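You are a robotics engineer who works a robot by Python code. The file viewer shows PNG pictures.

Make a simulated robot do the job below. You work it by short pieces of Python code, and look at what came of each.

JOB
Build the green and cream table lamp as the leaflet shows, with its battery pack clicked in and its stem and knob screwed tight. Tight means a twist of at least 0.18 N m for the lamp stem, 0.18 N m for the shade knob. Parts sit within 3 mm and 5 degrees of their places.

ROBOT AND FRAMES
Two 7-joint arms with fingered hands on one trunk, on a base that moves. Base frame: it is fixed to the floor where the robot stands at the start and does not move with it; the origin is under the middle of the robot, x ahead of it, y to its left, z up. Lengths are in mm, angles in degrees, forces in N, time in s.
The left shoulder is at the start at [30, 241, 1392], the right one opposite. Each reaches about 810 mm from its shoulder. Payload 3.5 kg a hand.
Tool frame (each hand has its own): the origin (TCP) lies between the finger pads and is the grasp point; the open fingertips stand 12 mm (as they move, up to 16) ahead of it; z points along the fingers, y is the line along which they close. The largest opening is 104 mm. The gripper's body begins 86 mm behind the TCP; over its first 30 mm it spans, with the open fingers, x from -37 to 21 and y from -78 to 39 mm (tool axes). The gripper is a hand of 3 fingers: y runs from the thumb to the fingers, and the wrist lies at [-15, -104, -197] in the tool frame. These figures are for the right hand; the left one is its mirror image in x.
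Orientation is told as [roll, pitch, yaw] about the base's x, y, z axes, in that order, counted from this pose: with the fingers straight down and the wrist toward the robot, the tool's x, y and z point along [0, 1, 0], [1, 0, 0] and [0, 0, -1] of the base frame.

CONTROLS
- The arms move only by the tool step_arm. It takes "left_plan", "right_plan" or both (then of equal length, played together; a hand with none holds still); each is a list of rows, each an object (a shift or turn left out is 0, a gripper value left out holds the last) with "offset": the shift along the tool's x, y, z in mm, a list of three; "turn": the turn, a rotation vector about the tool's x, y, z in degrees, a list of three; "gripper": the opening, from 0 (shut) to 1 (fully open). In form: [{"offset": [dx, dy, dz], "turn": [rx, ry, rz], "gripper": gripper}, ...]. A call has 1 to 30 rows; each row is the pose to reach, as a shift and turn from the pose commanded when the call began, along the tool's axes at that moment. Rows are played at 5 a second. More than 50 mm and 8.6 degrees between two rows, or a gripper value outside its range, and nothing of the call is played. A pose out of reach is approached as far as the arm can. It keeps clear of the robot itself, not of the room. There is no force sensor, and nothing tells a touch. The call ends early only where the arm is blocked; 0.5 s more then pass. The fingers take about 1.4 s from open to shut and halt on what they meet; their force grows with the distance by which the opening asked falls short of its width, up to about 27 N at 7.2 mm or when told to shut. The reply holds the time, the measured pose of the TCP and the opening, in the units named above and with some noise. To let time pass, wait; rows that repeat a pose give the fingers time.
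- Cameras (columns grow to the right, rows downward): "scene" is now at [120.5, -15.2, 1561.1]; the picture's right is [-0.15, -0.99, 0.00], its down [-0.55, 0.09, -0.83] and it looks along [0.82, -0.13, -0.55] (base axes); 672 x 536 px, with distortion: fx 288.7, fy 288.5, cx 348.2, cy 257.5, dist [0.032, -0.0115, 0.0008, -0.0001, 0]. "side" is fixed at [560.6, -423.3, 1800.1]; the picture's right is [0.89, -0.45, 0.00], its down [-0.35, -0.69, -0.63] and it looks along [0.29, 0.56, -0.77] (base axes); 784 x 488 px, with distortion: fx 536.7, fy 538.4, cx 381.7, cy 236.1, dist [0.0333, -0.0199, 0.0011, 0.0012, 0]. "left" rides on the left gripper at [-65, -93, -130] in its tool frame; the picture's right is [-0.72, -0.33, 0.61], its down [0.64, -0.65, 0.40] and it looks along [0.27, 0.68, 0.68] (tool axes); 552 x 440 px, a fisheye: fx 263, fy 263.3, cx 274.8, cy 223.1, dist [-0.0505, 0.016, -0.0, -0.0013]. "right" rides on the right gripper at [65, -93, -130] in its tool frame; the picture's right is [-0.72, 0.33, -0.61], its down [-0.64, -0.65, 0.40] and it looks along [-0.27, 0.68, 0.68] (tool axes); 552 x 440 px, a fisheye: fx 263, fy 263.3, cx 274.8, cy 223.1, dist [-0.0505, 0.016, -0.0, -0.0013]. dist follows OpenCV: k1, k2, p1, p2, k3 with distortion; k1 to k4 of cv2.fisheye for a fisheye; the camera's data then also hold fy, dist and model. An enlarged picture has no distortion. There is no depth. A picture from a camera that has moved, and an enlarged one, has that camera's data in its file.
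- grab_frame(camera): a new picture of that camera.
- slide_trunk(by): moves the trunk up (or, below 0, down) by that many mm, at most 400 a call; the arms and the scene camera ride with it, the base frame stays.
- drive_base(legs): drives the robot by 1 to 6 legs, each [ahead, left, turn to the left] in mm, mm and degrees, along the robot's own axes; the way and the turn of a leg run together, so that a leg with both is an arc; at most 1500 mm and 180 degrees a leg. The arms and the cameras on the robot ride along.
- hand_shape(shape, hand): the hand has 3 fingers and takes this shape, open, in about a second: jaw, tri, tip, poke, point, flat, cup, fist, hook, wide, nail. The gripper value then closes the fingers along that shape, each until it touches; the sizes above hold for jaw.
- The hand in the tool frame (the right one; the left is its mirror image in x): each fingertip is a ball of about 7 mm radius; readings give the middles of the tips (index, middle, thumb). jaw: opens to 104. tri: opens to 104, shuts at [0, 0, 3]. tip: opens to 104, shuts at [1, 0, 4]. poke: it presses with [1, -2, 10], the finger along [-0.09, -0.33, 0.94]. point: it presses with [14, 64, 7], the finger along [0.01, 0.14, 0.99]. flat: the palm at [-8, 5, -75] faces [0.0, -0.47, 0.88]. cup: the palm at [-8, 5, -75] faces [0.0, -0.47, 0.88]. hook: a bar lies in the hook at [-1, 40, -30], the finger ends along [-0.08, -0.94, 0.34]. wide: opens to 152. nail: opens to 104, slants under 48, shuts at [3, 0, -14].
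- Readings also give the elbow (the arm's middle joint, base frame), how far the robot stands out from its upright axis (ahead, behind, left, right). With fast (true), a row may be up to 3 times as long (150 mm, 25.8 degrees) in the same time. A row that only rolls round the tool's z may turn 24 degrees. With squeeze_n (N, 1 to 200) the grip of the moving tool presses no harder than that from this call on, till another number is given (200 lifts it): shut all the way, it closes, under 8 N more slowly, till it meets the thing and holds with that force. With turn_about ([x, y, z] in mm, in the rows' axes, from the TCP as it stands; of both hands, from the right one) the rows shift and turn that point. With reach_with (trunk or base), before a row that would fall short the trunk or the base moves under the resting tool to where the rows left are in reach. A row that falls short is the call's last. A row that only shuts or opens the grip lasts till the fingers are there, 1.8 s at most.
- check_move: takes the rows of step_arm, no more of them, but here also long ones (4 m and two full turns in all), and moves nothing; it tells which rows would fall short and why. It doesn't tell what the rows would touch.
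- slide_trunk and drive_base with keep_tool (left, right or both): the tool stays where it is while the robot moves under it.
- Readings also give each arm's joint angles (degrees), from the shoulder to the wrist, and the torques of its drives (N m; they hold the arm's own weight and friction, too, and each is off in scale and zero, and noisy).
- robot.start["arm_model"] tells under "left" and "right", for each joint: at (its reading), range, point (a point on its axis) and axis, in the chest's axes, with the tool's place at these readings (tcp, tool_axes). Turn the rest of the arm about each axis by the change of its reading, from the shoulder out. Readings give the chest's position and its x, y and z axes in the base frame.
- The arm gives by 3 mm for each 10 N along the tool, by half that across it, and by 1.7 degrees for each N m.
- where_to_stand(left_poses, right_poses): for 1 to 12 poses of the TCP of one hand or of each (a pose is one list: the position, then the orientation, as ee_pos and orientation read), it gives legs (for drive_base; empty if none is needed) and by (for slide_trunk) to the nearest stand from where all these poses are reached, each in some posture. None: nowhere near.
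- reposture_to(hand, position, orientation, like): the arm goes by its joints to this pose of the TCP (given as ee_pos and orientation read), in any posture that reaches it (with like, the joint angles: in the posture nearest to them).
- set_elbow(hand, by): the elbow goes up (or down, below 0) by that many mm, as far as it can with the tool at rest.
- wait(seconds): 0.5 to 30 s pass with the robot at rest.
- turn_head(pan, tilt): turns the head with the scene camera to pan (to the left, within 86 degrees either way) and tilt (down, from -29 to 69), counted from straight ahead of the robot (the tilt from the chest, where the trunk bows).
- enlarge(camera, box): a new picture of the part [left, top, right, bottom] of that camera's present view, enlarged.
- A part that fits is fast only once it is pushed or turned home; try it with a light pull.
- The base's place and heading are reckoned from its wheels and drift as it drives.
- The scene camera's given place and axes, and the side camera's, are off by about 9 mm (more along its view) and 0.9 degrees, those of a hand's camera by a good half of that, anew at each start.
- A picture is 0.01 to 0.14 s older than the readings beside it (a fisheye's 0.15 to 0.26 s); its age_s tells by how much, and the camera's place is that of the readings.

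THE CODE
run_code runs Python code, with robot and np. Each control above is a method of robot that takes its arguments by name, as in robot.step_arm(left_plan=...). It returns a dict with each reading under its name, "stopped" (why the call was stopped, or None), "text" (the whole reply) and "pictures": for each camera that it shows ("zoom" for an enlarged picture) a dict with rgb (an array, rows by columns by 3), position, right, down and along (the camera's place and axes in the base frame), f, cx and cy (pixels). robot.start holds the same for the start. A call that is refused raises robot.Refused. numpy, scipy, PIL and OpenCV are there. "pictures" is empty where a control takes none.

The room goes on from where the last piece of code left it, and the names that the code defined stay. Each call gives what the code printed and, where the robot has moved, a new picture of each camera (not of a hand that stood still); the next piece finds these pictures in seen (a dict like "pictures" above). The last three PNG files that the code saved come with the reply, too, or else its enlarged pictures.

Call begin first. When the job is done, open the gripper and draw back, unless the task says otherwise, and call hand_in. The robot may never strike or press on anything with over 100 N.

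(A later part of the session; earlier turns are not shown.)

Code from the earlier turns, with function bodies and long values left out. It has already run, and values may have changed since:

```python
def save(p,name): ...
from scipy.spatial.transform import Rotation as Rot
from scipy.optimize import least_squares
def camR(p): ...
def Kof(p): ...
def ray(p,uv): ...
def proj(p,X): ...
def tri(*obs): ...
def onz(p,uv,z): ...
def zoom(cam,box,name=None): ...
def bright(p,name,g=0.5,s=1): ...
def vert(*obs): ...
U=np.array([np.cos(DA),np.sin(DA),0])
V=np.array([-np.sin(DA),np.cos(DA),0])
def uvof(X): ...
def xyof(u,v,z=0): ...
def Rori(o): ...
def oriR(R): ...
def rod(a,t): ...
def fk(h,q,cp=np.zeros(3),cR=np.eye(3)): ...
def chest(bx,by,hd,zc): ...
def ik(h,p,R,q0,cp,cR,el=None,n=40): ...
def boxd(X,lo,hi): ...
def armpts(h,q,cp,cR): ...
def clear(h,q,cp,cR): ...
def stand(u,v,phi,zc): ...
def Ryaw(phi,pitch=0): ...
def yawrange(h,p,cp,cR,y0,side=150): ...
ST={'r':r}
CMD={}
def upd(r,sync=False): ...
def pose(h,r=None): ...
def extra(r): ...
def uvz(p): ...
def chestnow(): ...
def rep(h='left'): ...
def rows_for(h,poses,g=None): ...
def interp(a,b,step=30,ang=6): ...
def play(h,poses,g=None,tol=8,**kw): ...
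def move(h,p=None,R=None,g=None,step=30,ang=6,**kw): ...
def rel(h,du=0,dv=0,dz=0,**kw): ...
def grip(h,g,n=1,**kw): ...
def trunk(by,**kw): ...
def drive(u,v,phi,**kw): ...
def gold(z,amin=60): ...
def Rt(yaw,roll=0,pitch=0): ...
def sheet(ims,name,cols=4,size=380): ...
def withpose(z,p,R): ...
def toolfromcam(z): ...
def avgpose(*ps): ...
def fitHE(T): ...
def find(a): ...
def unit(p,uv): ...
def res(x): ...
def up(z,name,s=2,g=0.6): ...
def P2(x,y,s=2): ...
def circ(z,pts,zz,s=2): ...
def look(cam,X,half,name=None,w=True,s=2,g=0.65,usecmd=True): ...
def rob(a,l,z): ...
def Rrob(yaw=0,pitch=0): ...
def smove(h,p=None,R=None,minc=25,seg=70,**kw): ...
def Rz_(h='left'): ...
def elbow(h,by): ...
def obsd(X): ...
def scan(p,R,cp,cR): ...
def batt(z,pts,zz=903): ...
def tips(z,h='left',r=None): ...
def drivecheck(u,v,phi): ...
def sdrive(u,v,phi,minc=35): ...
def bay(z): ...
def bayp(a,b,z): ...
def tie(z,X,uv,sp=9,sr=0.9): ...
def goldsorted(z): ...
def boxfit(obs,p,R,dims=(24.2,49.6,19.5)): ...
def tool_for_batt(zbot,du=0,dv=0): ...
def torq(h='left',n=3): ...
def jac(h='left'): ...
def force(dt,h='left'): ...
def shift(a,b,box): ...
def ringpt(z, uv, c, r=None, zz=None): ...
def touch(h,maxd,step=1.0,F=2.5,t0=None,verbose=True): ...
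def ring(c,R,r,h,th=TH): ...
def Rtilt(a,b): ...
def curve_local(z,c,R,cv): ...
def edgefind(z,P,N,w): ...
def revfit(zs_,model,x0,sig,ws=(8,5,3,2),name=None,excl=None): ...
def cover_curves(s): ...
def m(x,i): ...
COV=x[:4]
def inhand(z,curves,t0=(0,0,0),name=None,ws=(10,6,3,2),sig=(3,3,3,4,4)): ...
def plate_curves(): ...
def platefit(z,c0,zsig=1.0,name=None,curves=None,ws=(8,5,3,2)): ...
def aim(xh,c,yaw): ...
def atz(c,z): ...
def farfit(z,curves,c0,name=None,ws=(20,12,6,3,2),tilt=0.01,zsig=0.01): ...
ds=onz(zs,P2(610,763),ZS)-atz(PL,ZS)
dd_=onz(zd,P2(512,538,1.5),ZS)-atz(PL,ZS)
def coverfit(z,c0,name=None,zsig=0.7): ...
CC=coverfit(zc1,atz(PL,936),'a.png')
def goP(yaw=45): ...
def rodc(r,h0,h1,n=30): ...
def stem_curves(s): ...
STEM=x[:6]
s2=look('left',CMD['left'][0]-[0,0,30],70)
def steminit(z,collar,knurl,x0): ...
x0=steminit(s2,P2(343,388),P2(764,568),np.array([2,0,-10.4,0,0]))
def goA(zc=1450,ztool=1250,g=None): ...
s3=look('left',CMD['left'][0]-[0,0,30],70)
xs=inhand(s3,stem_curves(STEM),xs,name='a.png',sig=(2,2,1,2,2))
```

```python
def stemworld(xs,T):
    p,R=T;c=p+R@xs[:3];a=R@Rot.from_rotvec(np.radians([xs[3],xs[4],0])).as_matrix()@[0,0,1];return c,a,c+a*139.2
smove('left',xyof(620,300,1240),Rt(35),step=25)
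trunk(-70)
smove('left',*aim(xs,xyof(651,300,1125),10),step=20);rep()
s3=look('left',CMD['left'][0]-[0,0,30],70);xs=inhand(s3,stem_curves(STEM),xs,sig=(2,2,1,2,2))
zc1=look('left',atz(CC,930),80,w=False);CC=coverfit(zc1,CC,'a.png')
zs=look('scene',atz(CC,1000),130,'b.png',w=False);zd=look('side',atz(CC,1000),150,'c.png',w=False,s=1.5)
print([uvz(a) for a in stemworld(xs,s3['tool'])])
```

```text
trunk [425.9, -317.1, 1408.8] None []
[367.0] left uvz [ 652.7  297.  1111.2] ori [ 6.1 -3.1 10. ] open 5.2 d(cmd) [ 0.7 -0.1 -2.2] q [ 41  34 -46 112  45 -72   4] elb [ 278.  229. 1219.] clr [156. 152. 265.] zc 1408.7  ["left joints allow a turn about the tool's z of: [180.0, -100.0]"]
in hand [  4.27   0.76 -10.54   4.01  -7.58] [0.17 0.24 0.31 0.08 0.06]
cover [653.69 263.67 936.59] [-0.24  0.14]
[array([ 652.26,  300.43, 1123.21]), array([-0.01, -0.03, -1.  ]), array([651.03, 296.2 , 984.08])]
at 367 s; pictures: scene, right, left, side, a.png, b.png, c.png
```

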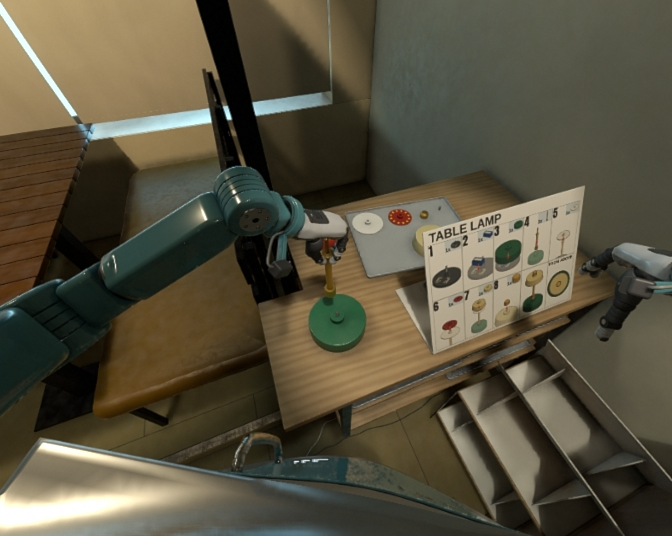

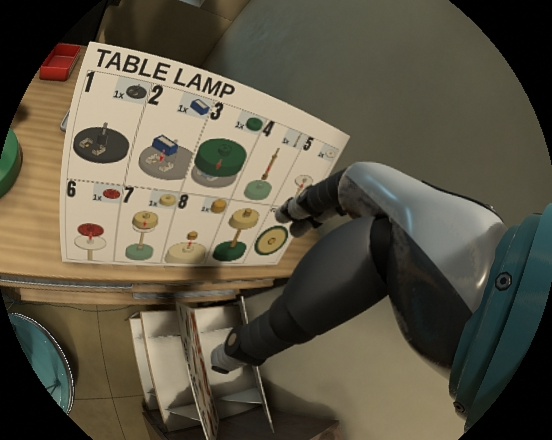

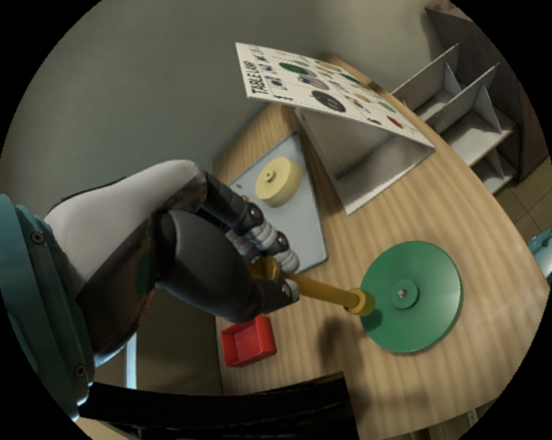

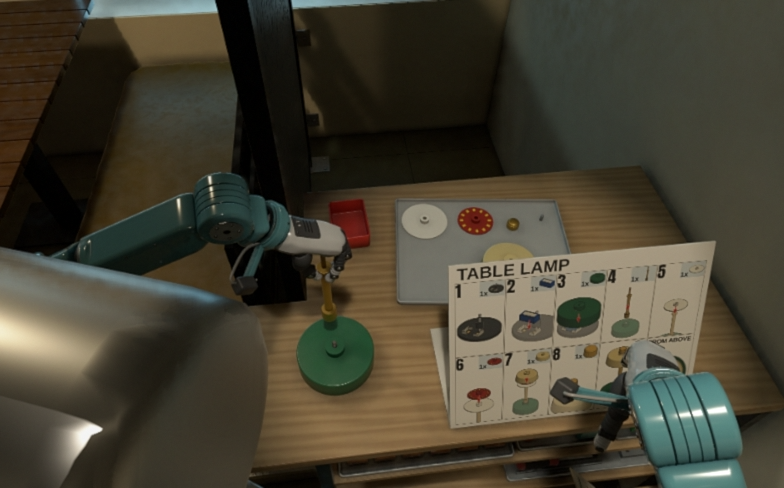

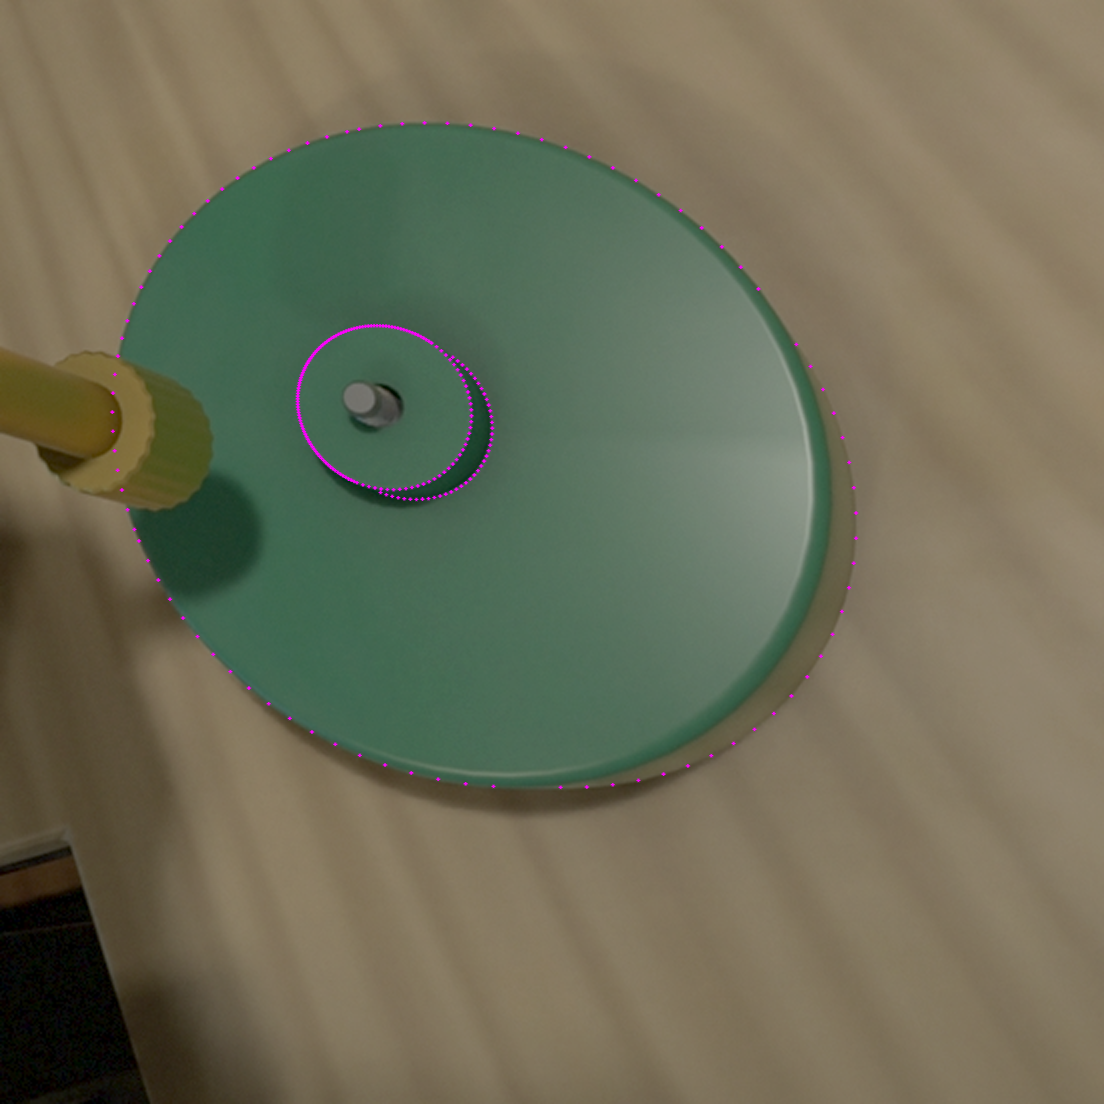

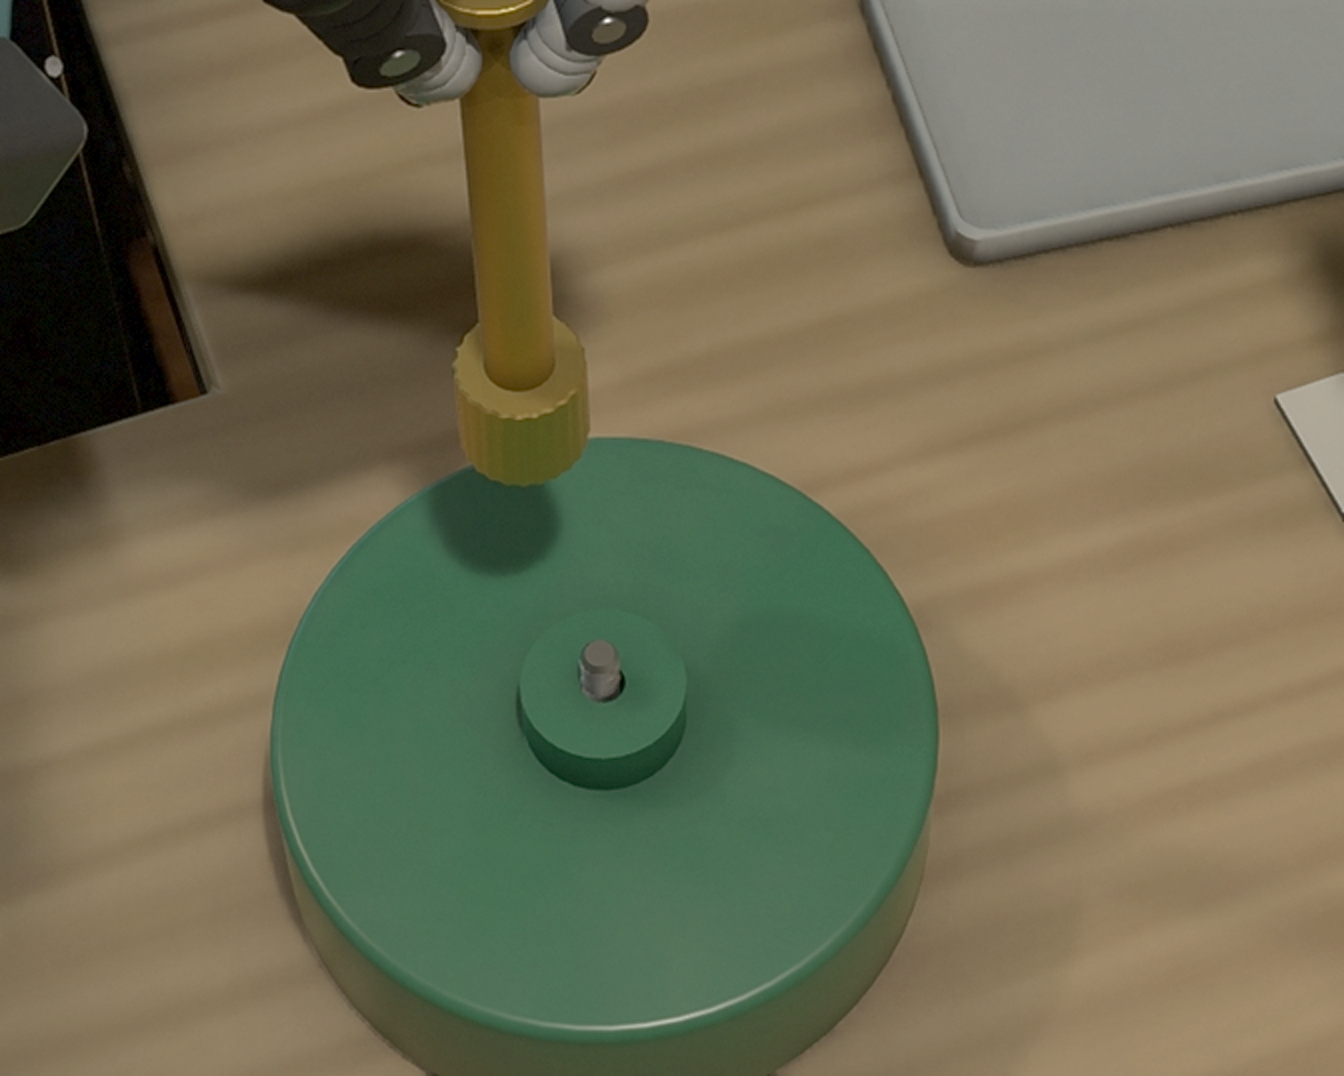

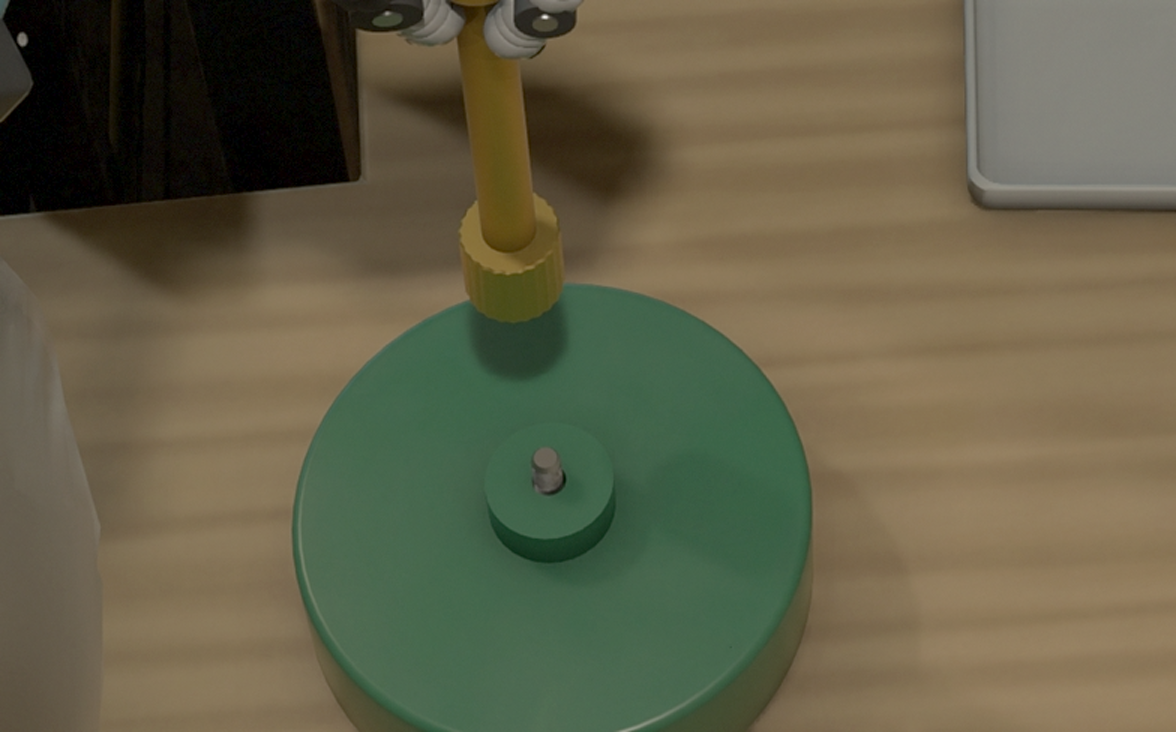

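```python
STUD=onz(zc1,P2(359,397),946.4);SOFF=atz(STUD-CC,0);print('stud',uvz(STUD),uvz(SOFF))
print(uvz(onz(zs,P2(599,656),946.4)-farfit(zs,cover_curves(COV)[:2],CC+ds,ws=(12,6,3,2))[:3]),uvz(onz(zd,P2(545,458,1.5),946.4)-farfit(zd,cover_curves(COV)[:2],CC+dd_,ws=(12,6,3,2))[:3]))
def spin(h,c,deg,dz=0,step=6,**kw):
    p,R=CMD[h];n=int(np.ceil(abs(deg)/step));P=[]
    for k in range(1,n+1):
        Q=rod([0,0,1],np.radians(deg*k/n));P.append((c+Q@(p-c)+[0,0,dz*k/n],Q@R))
    if kw.pop('dry',False):
        q=np.array(ST['r'][h+'_joint angles']);cp,cR=chestnow();cs=[]
        for pp,RR in P[::2]+P[-1:]:
            q,e=ik(h,pp,RR,q,cp,cR);cs.append(np.r_[clear(h,q,cp,cR),-e])
        return np.min(cs,0).round(),q.round()
    return play(h,P,**kw)
smove('left',*aim(xs,atz(STUD,946.4+139.2+14),10),step=12)
print(spin('left',STUD,110,dry=True),spin('left',STUD,-70,dry=True))
spin('left',STUD,100);rep()
def stemlook(names=(None,None,None),cams=('scene','side')):
    global xs
    s3=look('left',CMD['left'][0]-[0,0,60],75);xs=inhand(s3,stem_curves(STEM),xs,sig=(2,2,1,2,2))
    cc=farfit(s3,[cover_curves(COV)[k] for k in(0,1,3)],CC,ws=(8,4,2),zsig=0.5)[:3];c,a,f=stemworld(xs,s3['tool'])
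    Z=[withpose(s3,s3['position']-(cc-CC),camR(s3))]
    for cam,d in zip(('scene','side'),(ds,dd_)):
        if cam in cams:
            z=look(cam,atz(CC,985),120 if cam=='scene' else 150,w=False);k=farfit(z,[cover_curves(COV)[k] for k in(0,1,3)],CC+d,ws=(12,6,3,2))[:3]
            Z.append(withpose(z,z['position']-(k-CC),camR(z)))
    f=f-(cc-CC);t0=[np.degrees(a@V),-np.degrees(a@U)]
    print('hand cam only: foot',uvz(f-STUD),'tilt',np.round(t0,2),'cover seen off',uvz(cc-CC))
    def m(x,i):
        R=Rtilt(x[3],x[4]);return x[:3]+R@[0,0,139.2],R,stem_curves(STEM)
    x,sd=revfit(Z,m,list(f)+t0,[2,2,1,1,1],(6,4,2),names[0]);print('joint: foot',uvz(x[:3]-STUD),'tilt',x[3:],'top lean',uvof(Rtilt(x[3],x[4])@[0,0,139.2]),sd)
    return x,Z
x,Z=stemlook(['a.png'])
```

```text
stud [653.86 264.58 946.4 ] [0.18 0.91 0.  ]
[-0.27  0.97  9.81] [-0.37  1.31  9.81]
(array([197.,  69., 210.,  -7.]), array([  24.,  -23.,  -27.,   88.,  -56., -115.,   65.])) (array([ 70., 151., 242.,  -0.]), array([ 55.,  29., -57.,  84.,  95., -81., -79.]))
[374.2] left uvz [ 657.4  267.3 1087.8] ori [  7.8  -4.  109.6] open 5.0 d(cmd) [ 0.8  1.8 -0.8] q [  81    7 -103   92   56 -111  133] elb [ 454.  257. 1350.] clr [165.  84. 240.] zc 1409.6  ["left joints allow a turn about the tool's z of: [270.0, -60.0]"]
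in hand [  4.82   1.06 -10.2    3.43  -7.75] [0.24 0.34 0.42 0.1  0.08]
hand cam only: foot [-2.43  2.45 13.35] tilt [0.64 0.2 ] cover seen off [ 2.09 -0.21 -0.64]
joint: foot [-1.24  1.72 15.75] tilt [0.99 0.92] top lean [ 2.23 -2.41] [0.03 0.04 0.04 0.02 0.02]
at 375 s; pictures: scene, left, side, a.png
```

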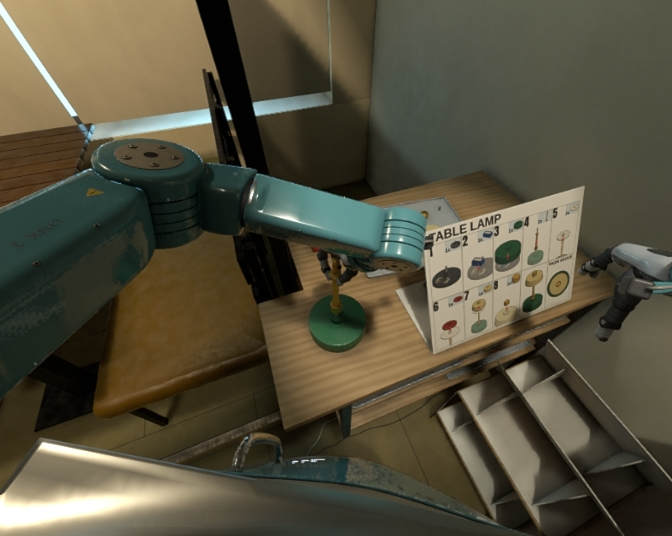

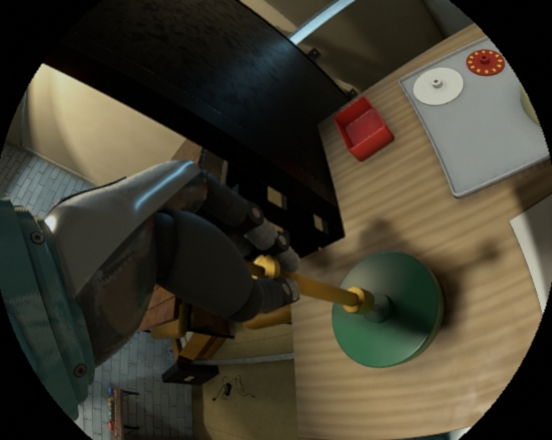

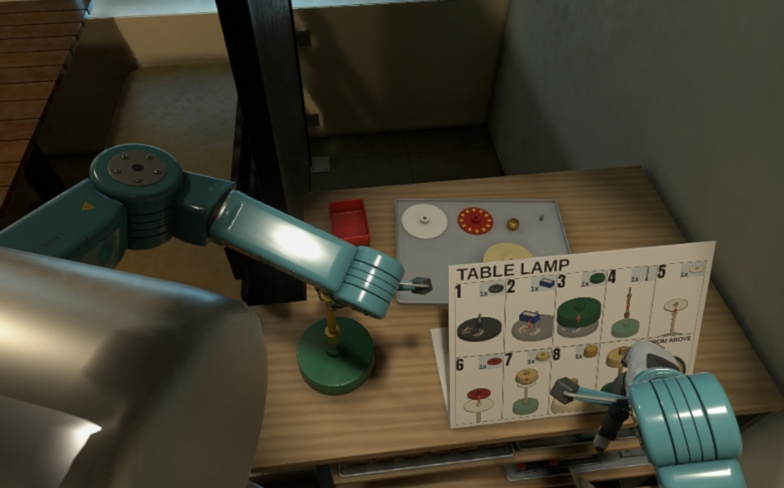

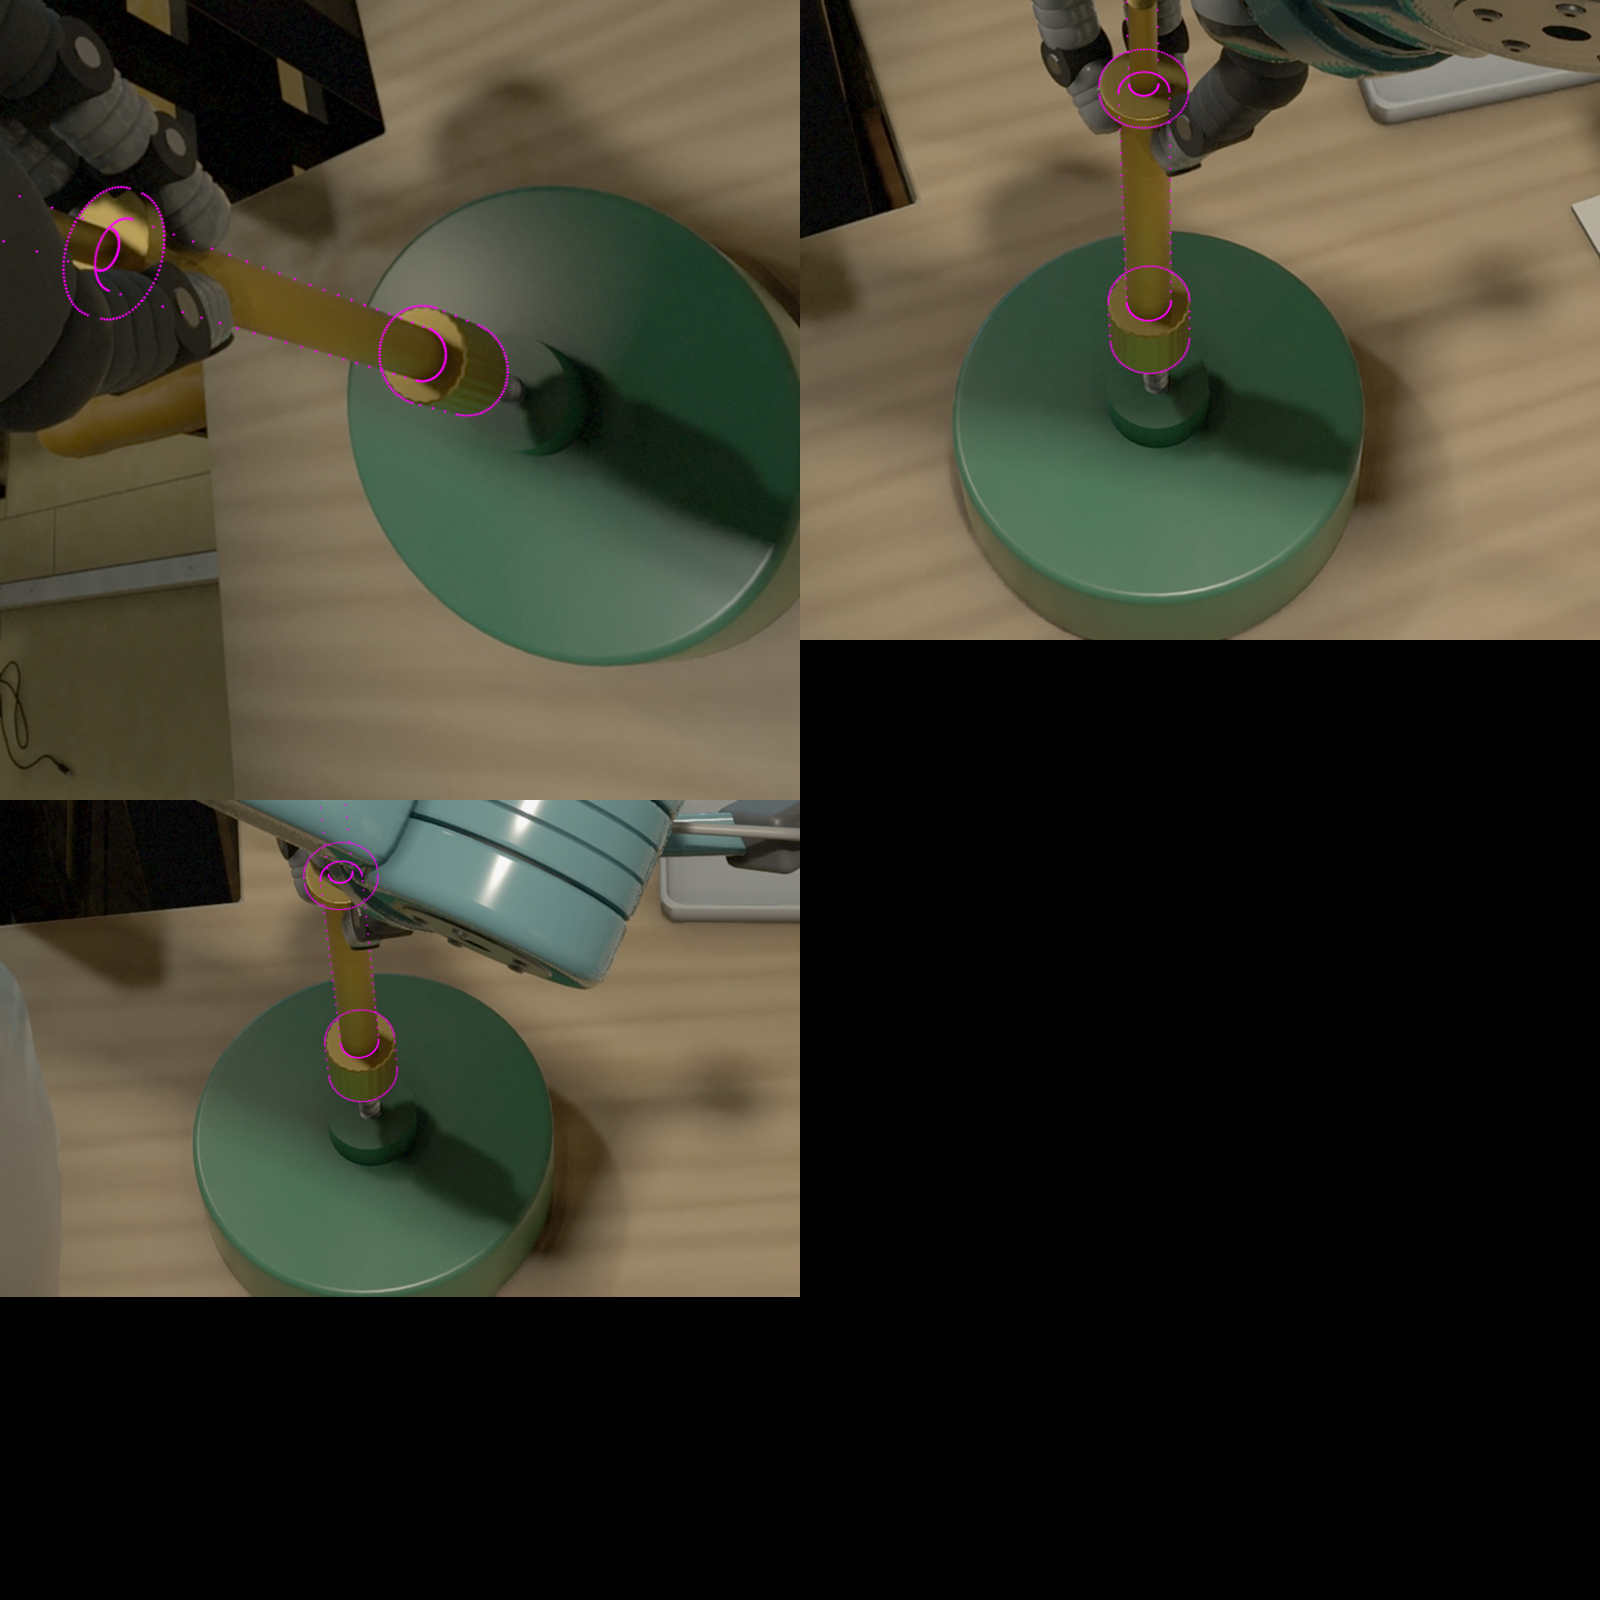

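```python
def stemcorrect(x,dz,k=1.0):
    p,R=CMD['left'];Q=Rtilt(-k*x[3],-k*x[4]);f=x[:3]
    move('left',atz(STUD,f[2]+dz)+Q@(p-f),Q@R,step=4)
stemcorrect(x,-12);x,Z=stemlook(['a.png']);rep()
```

```text
in hand [  4.83   1.06 -10.25   3.43  -7.78] [0.22 0.32 0.39 0.1  0.08]
hand cam only: foot [-2.04  1.03  1.08] tilt [-0.23 -0.66] cover seen off [ 2.06 -1.17 -0.51]
joint: foot [-0.75  0.8   1.95] tilt [ 0.14 -1.03] top lean [-2.51 -0.33] [0.03 0.04 0.06 0.02 0.03]
[376.2] left uvz [ 655.4  266.3 1074.9] ori [  7.3  -3.1 109.6] open 4.8 d(cmd) [-0.3  0.3 -1.7] q [  83    7 -107   92   58 -107  135] elb [ 455.  256. 1355.] clr [164.  81. 228.] zc 1408.3
at 376 s; pictures: scene, left, side, a.png
```

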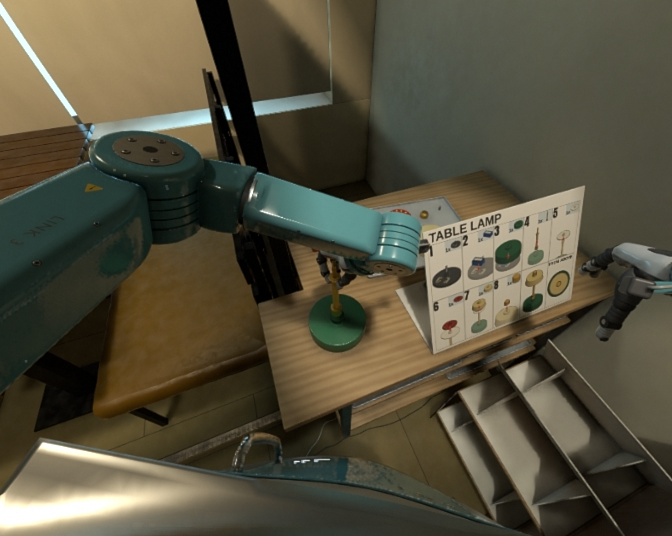

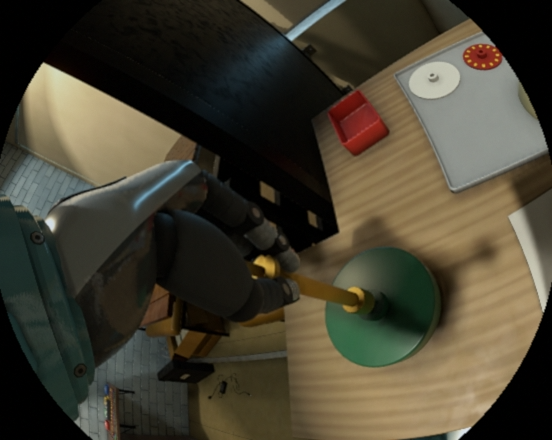

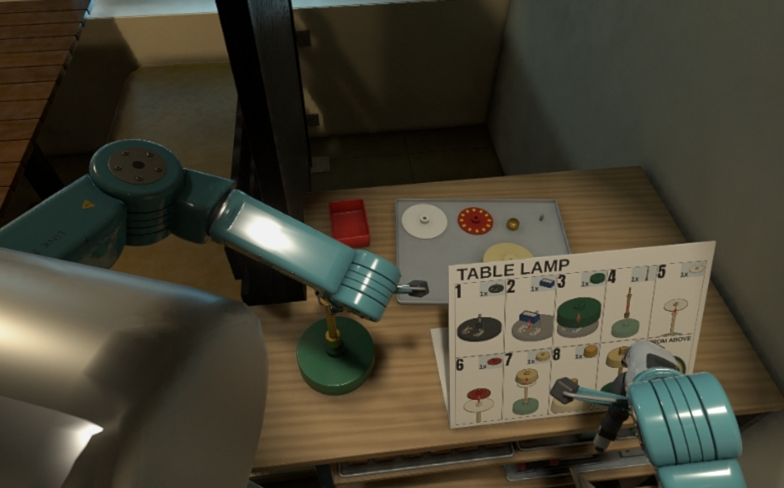

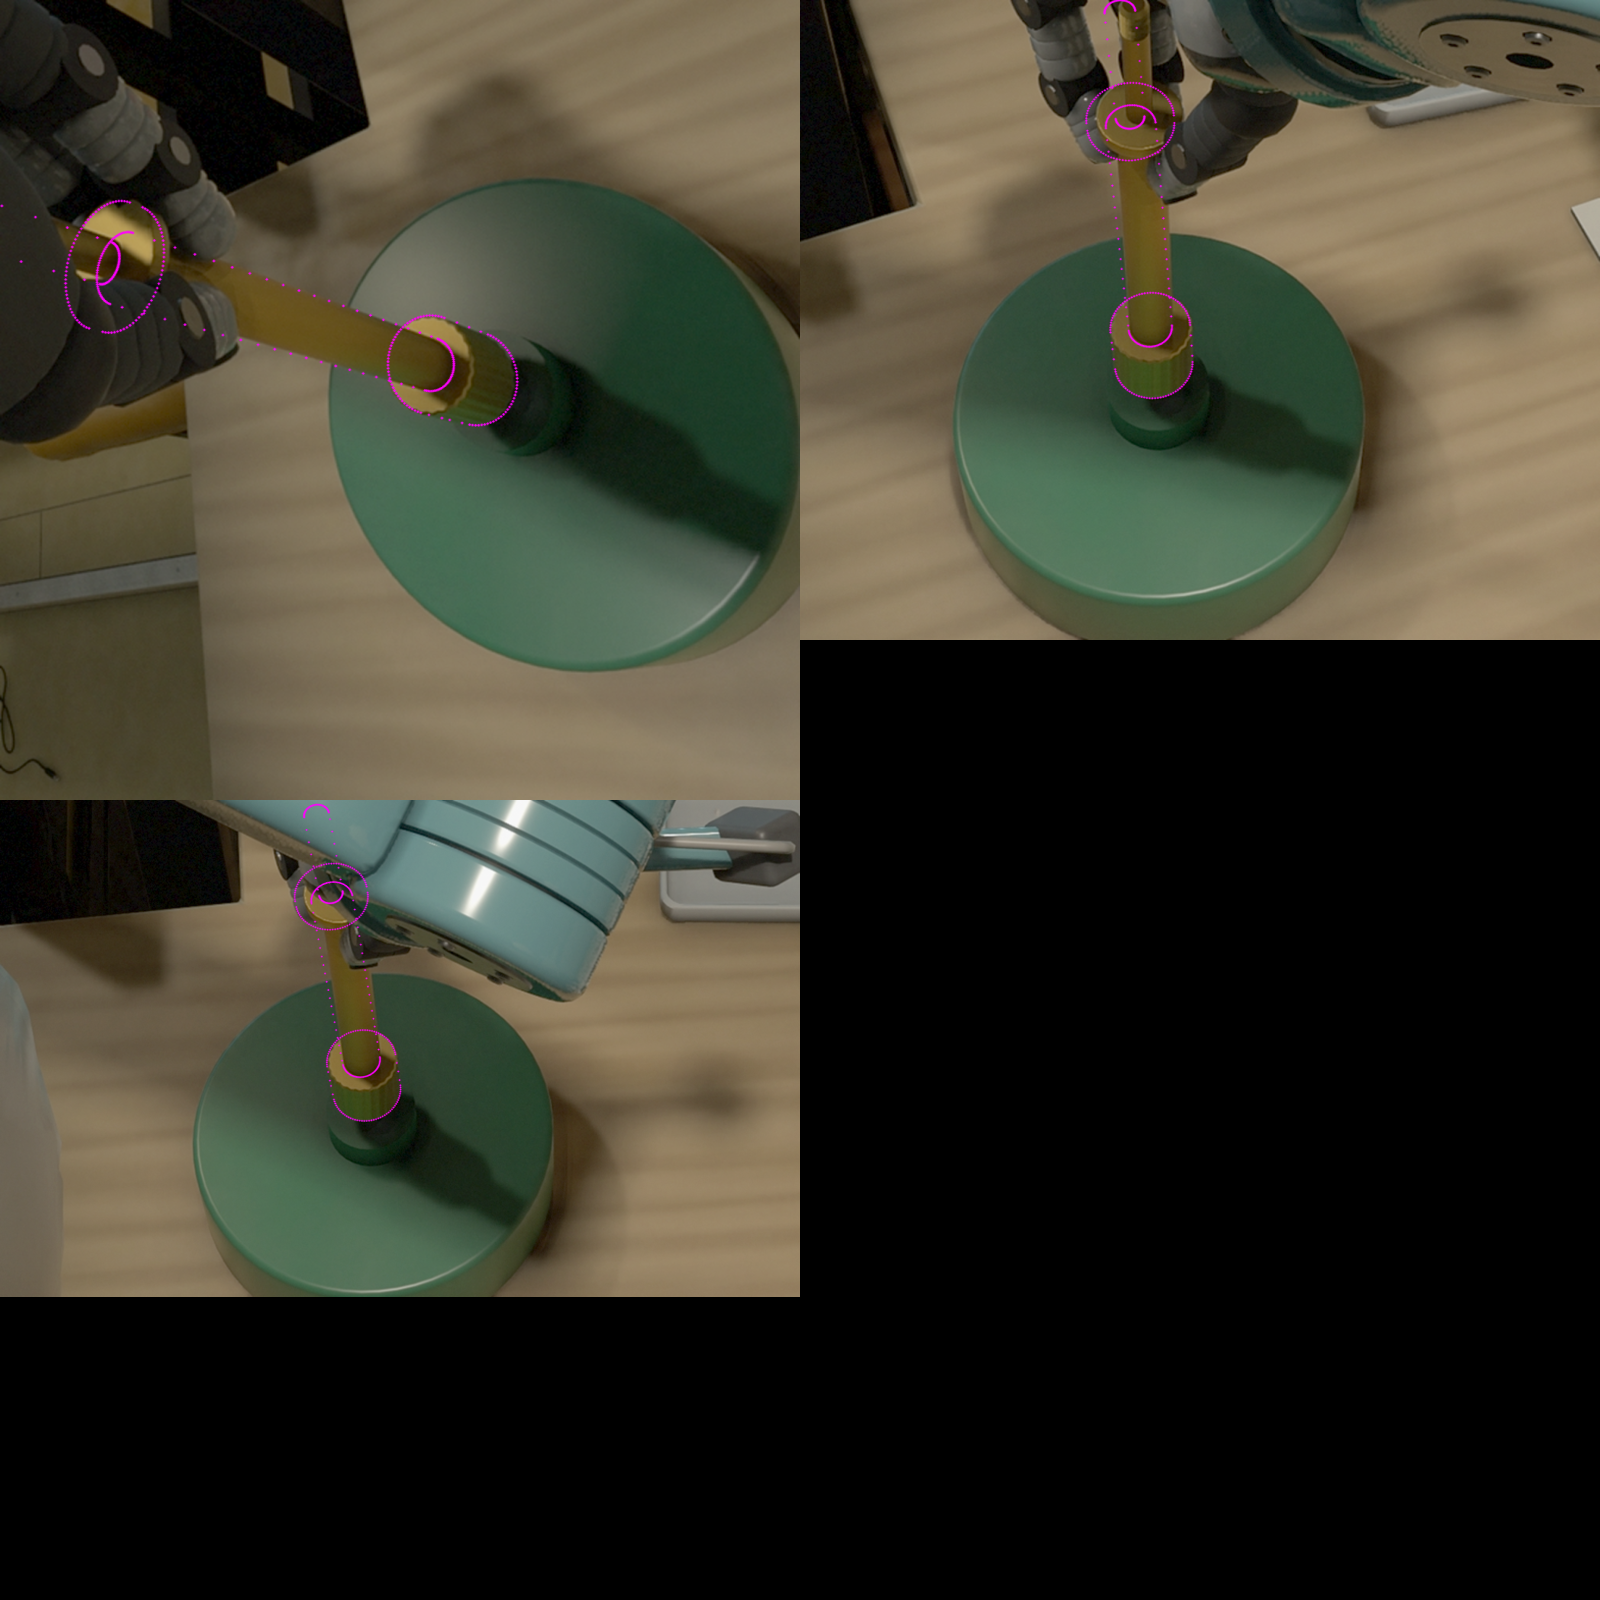

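```python
def stemjoint(Z,x0,name=None,ws=(10,6,4,2)):
    def m(x,i):
        R=Rtilt(x[3],x[4]);return x[:3]+R@[0,0,139.2],R,stem_curves(STEM)
    x,sd=revfit(Z,m,x0,[2,2,1.5,1,1],ws,name);print('joint: foot',uvz(x[:3]-STUD),'tilt',x[3:]);return x
x=stemjoint(Z,list(STUD+xyof(-0.5,0.5,3))+[0.1,0],'a.png')
for i in range(3): stemjoint([Z[i]],x,ws=(3,2))
```

```text
joint: foot [-0.96  0.04  3.54] tilt [0.16 0.14]
joint: foot [-1.18  0.43  3.55] tilt [0.3  0.15]
joint: foot [-1.08  0.    3.56] tilt [0.13 0.2 ]
joint: foot [-0.78  0.52  2.5 ] tilt [0.59 0.22]
at 376 s; pictures: a.png
```

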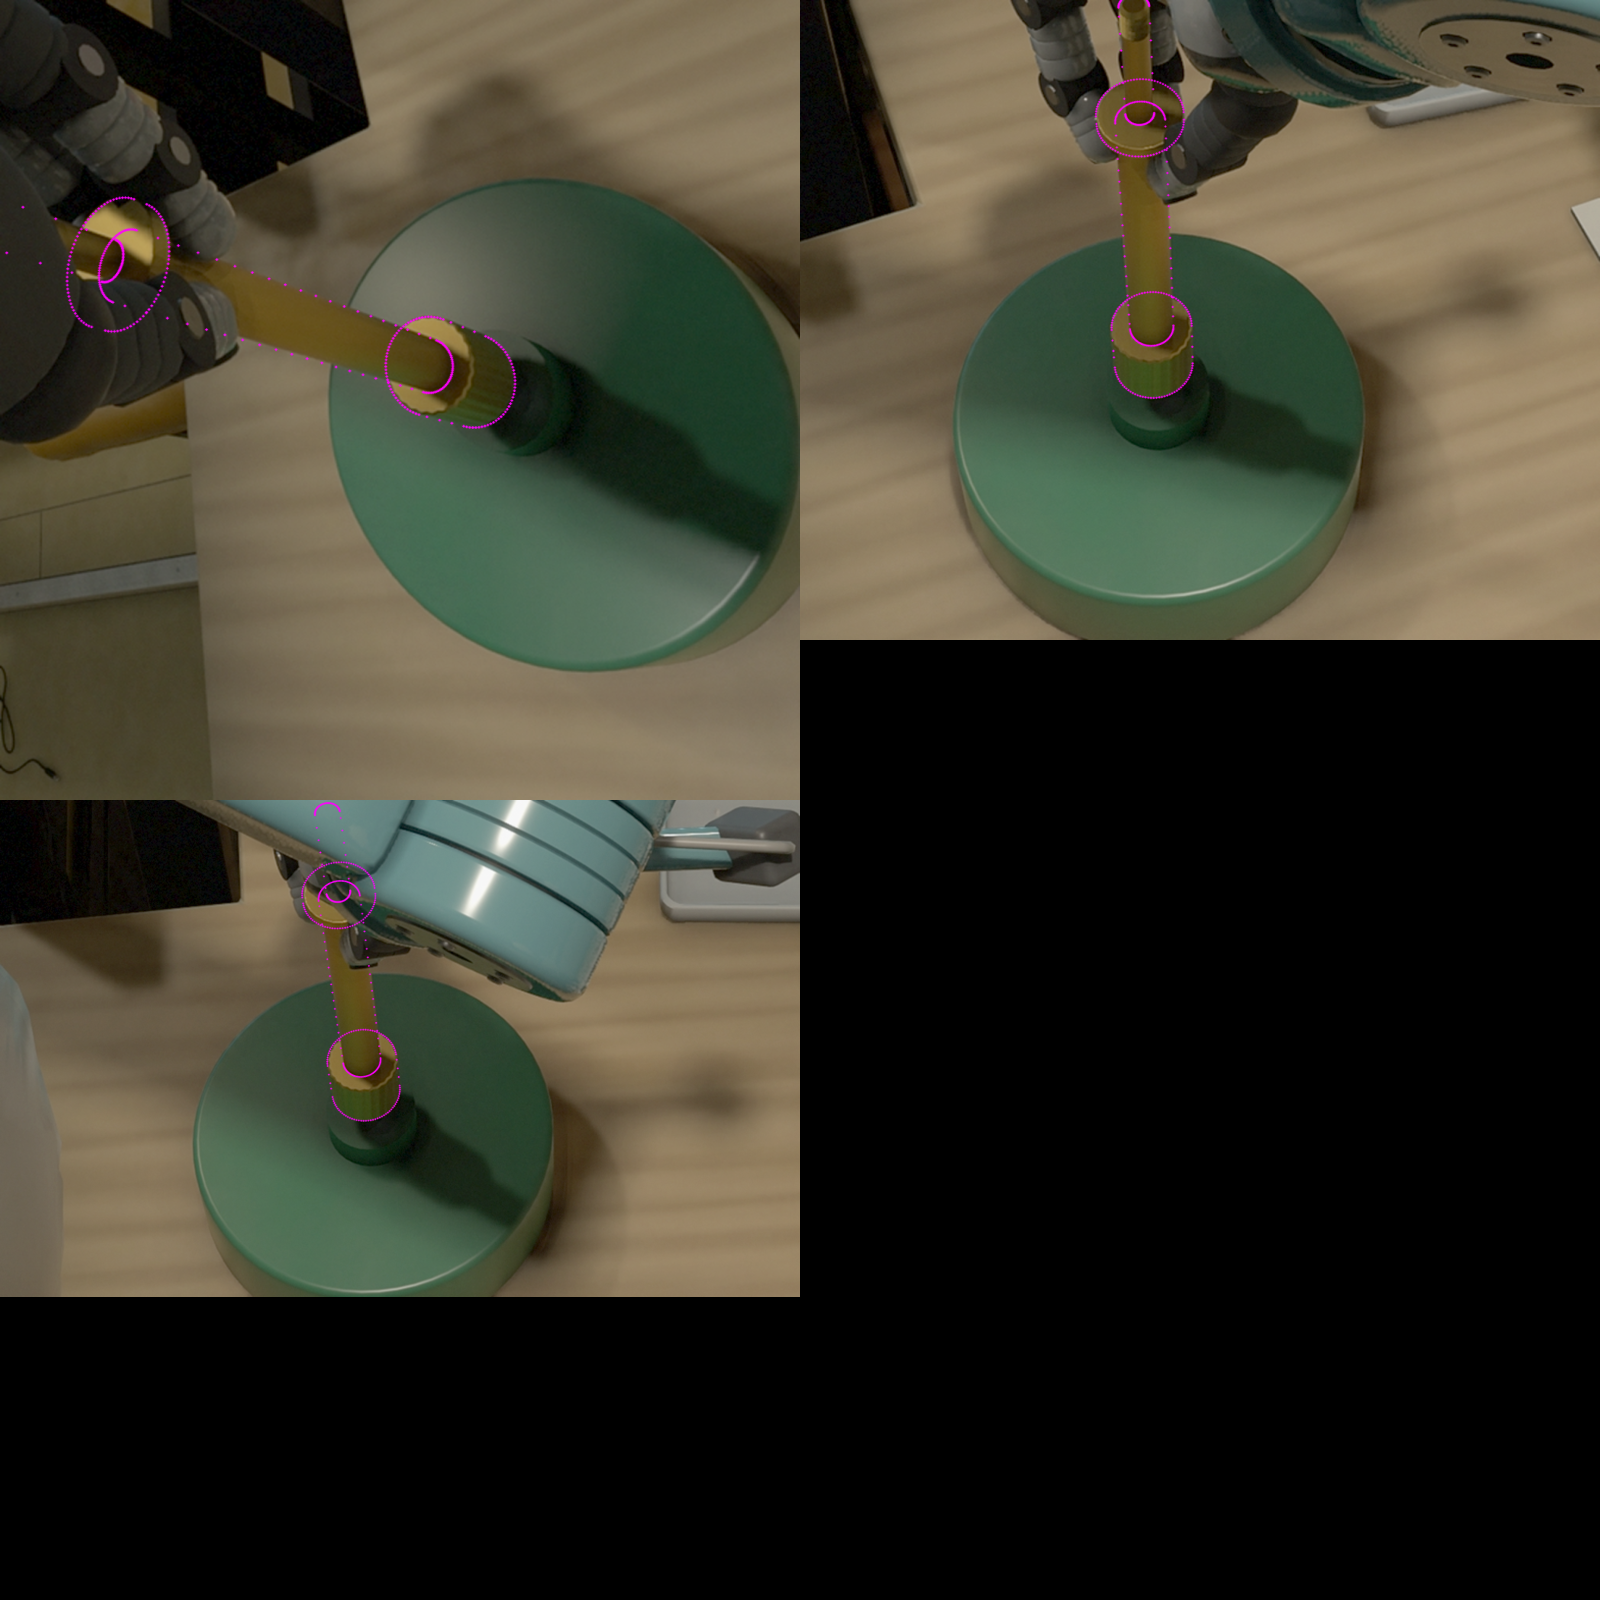

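```python
STUD=STUD+xyof(-0.4,0.1,0)
rel('left',0.6,-0.1,-0.5)
print(touch('left',12,step=1,F=3));rep()
def stemviews():
    s3=look('left',CMD['left'][0]-[0,0,60],75);Z=[]
    for cam,d,z in [('left',0,s3),('scene',ds,None),('side',dd_,None)]:
        z=z or look(cam,atz(CC,990),125 if cam=='scene' else 155,w=False)
        k=farfit(z,[cover_curves(COV)[k] for k in(0,1,3)],CC+d,ws=(12,6,3,2),zsig=0.3 if cam=='left' else 0.01)[:3]
        Z.append(withpose(z,z['position']-(k-CC),camR(z)))
    return Z
Z=stemviews();x=stemjoint(Z,list(STUD+[0,0,-2])+[0,0],'a.png')
```

```text
1075.1 [ 657.1  265.5 1074. ] [0. 0. 0.]
   1074.1 [ 656.1  267.4 1073. ] [0.  0.1 0.1]
   1073.1 [ 655.5  267.2 1070.9] [ 0.3 -0.2  0.6]
   1072.1 [ 656.2  266.  1071.3] [0.1 0.  0.3]
   1071.1 [ 656.5  267.4 1069.9] [-0.   0.1 -0. ]
   1070.1 [ 656.3  266.6 1067.5] [ 0.5 -1.3 -0.8]
   1069.1 [ 656.6  266.9 1067. ] [-0.9 -2.2  4.3]
True
[384.8] left uvz [ 656.6  266.9 1067. ] ori [  7.3  -3.1 109.6] open 6.2 d(cmd) [ 0.2  1.  -2.1] q [  82    7 -108   90   58 -105  135] elb [ 461.  259. 1352.] clr [167.  78. 222.] zc 1410.8  
joint: foot [-0.04 -0.43 -3.48] tilt [0.21 0.3 ]
at 385 s; pictures: scene, left, side, a.png
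```

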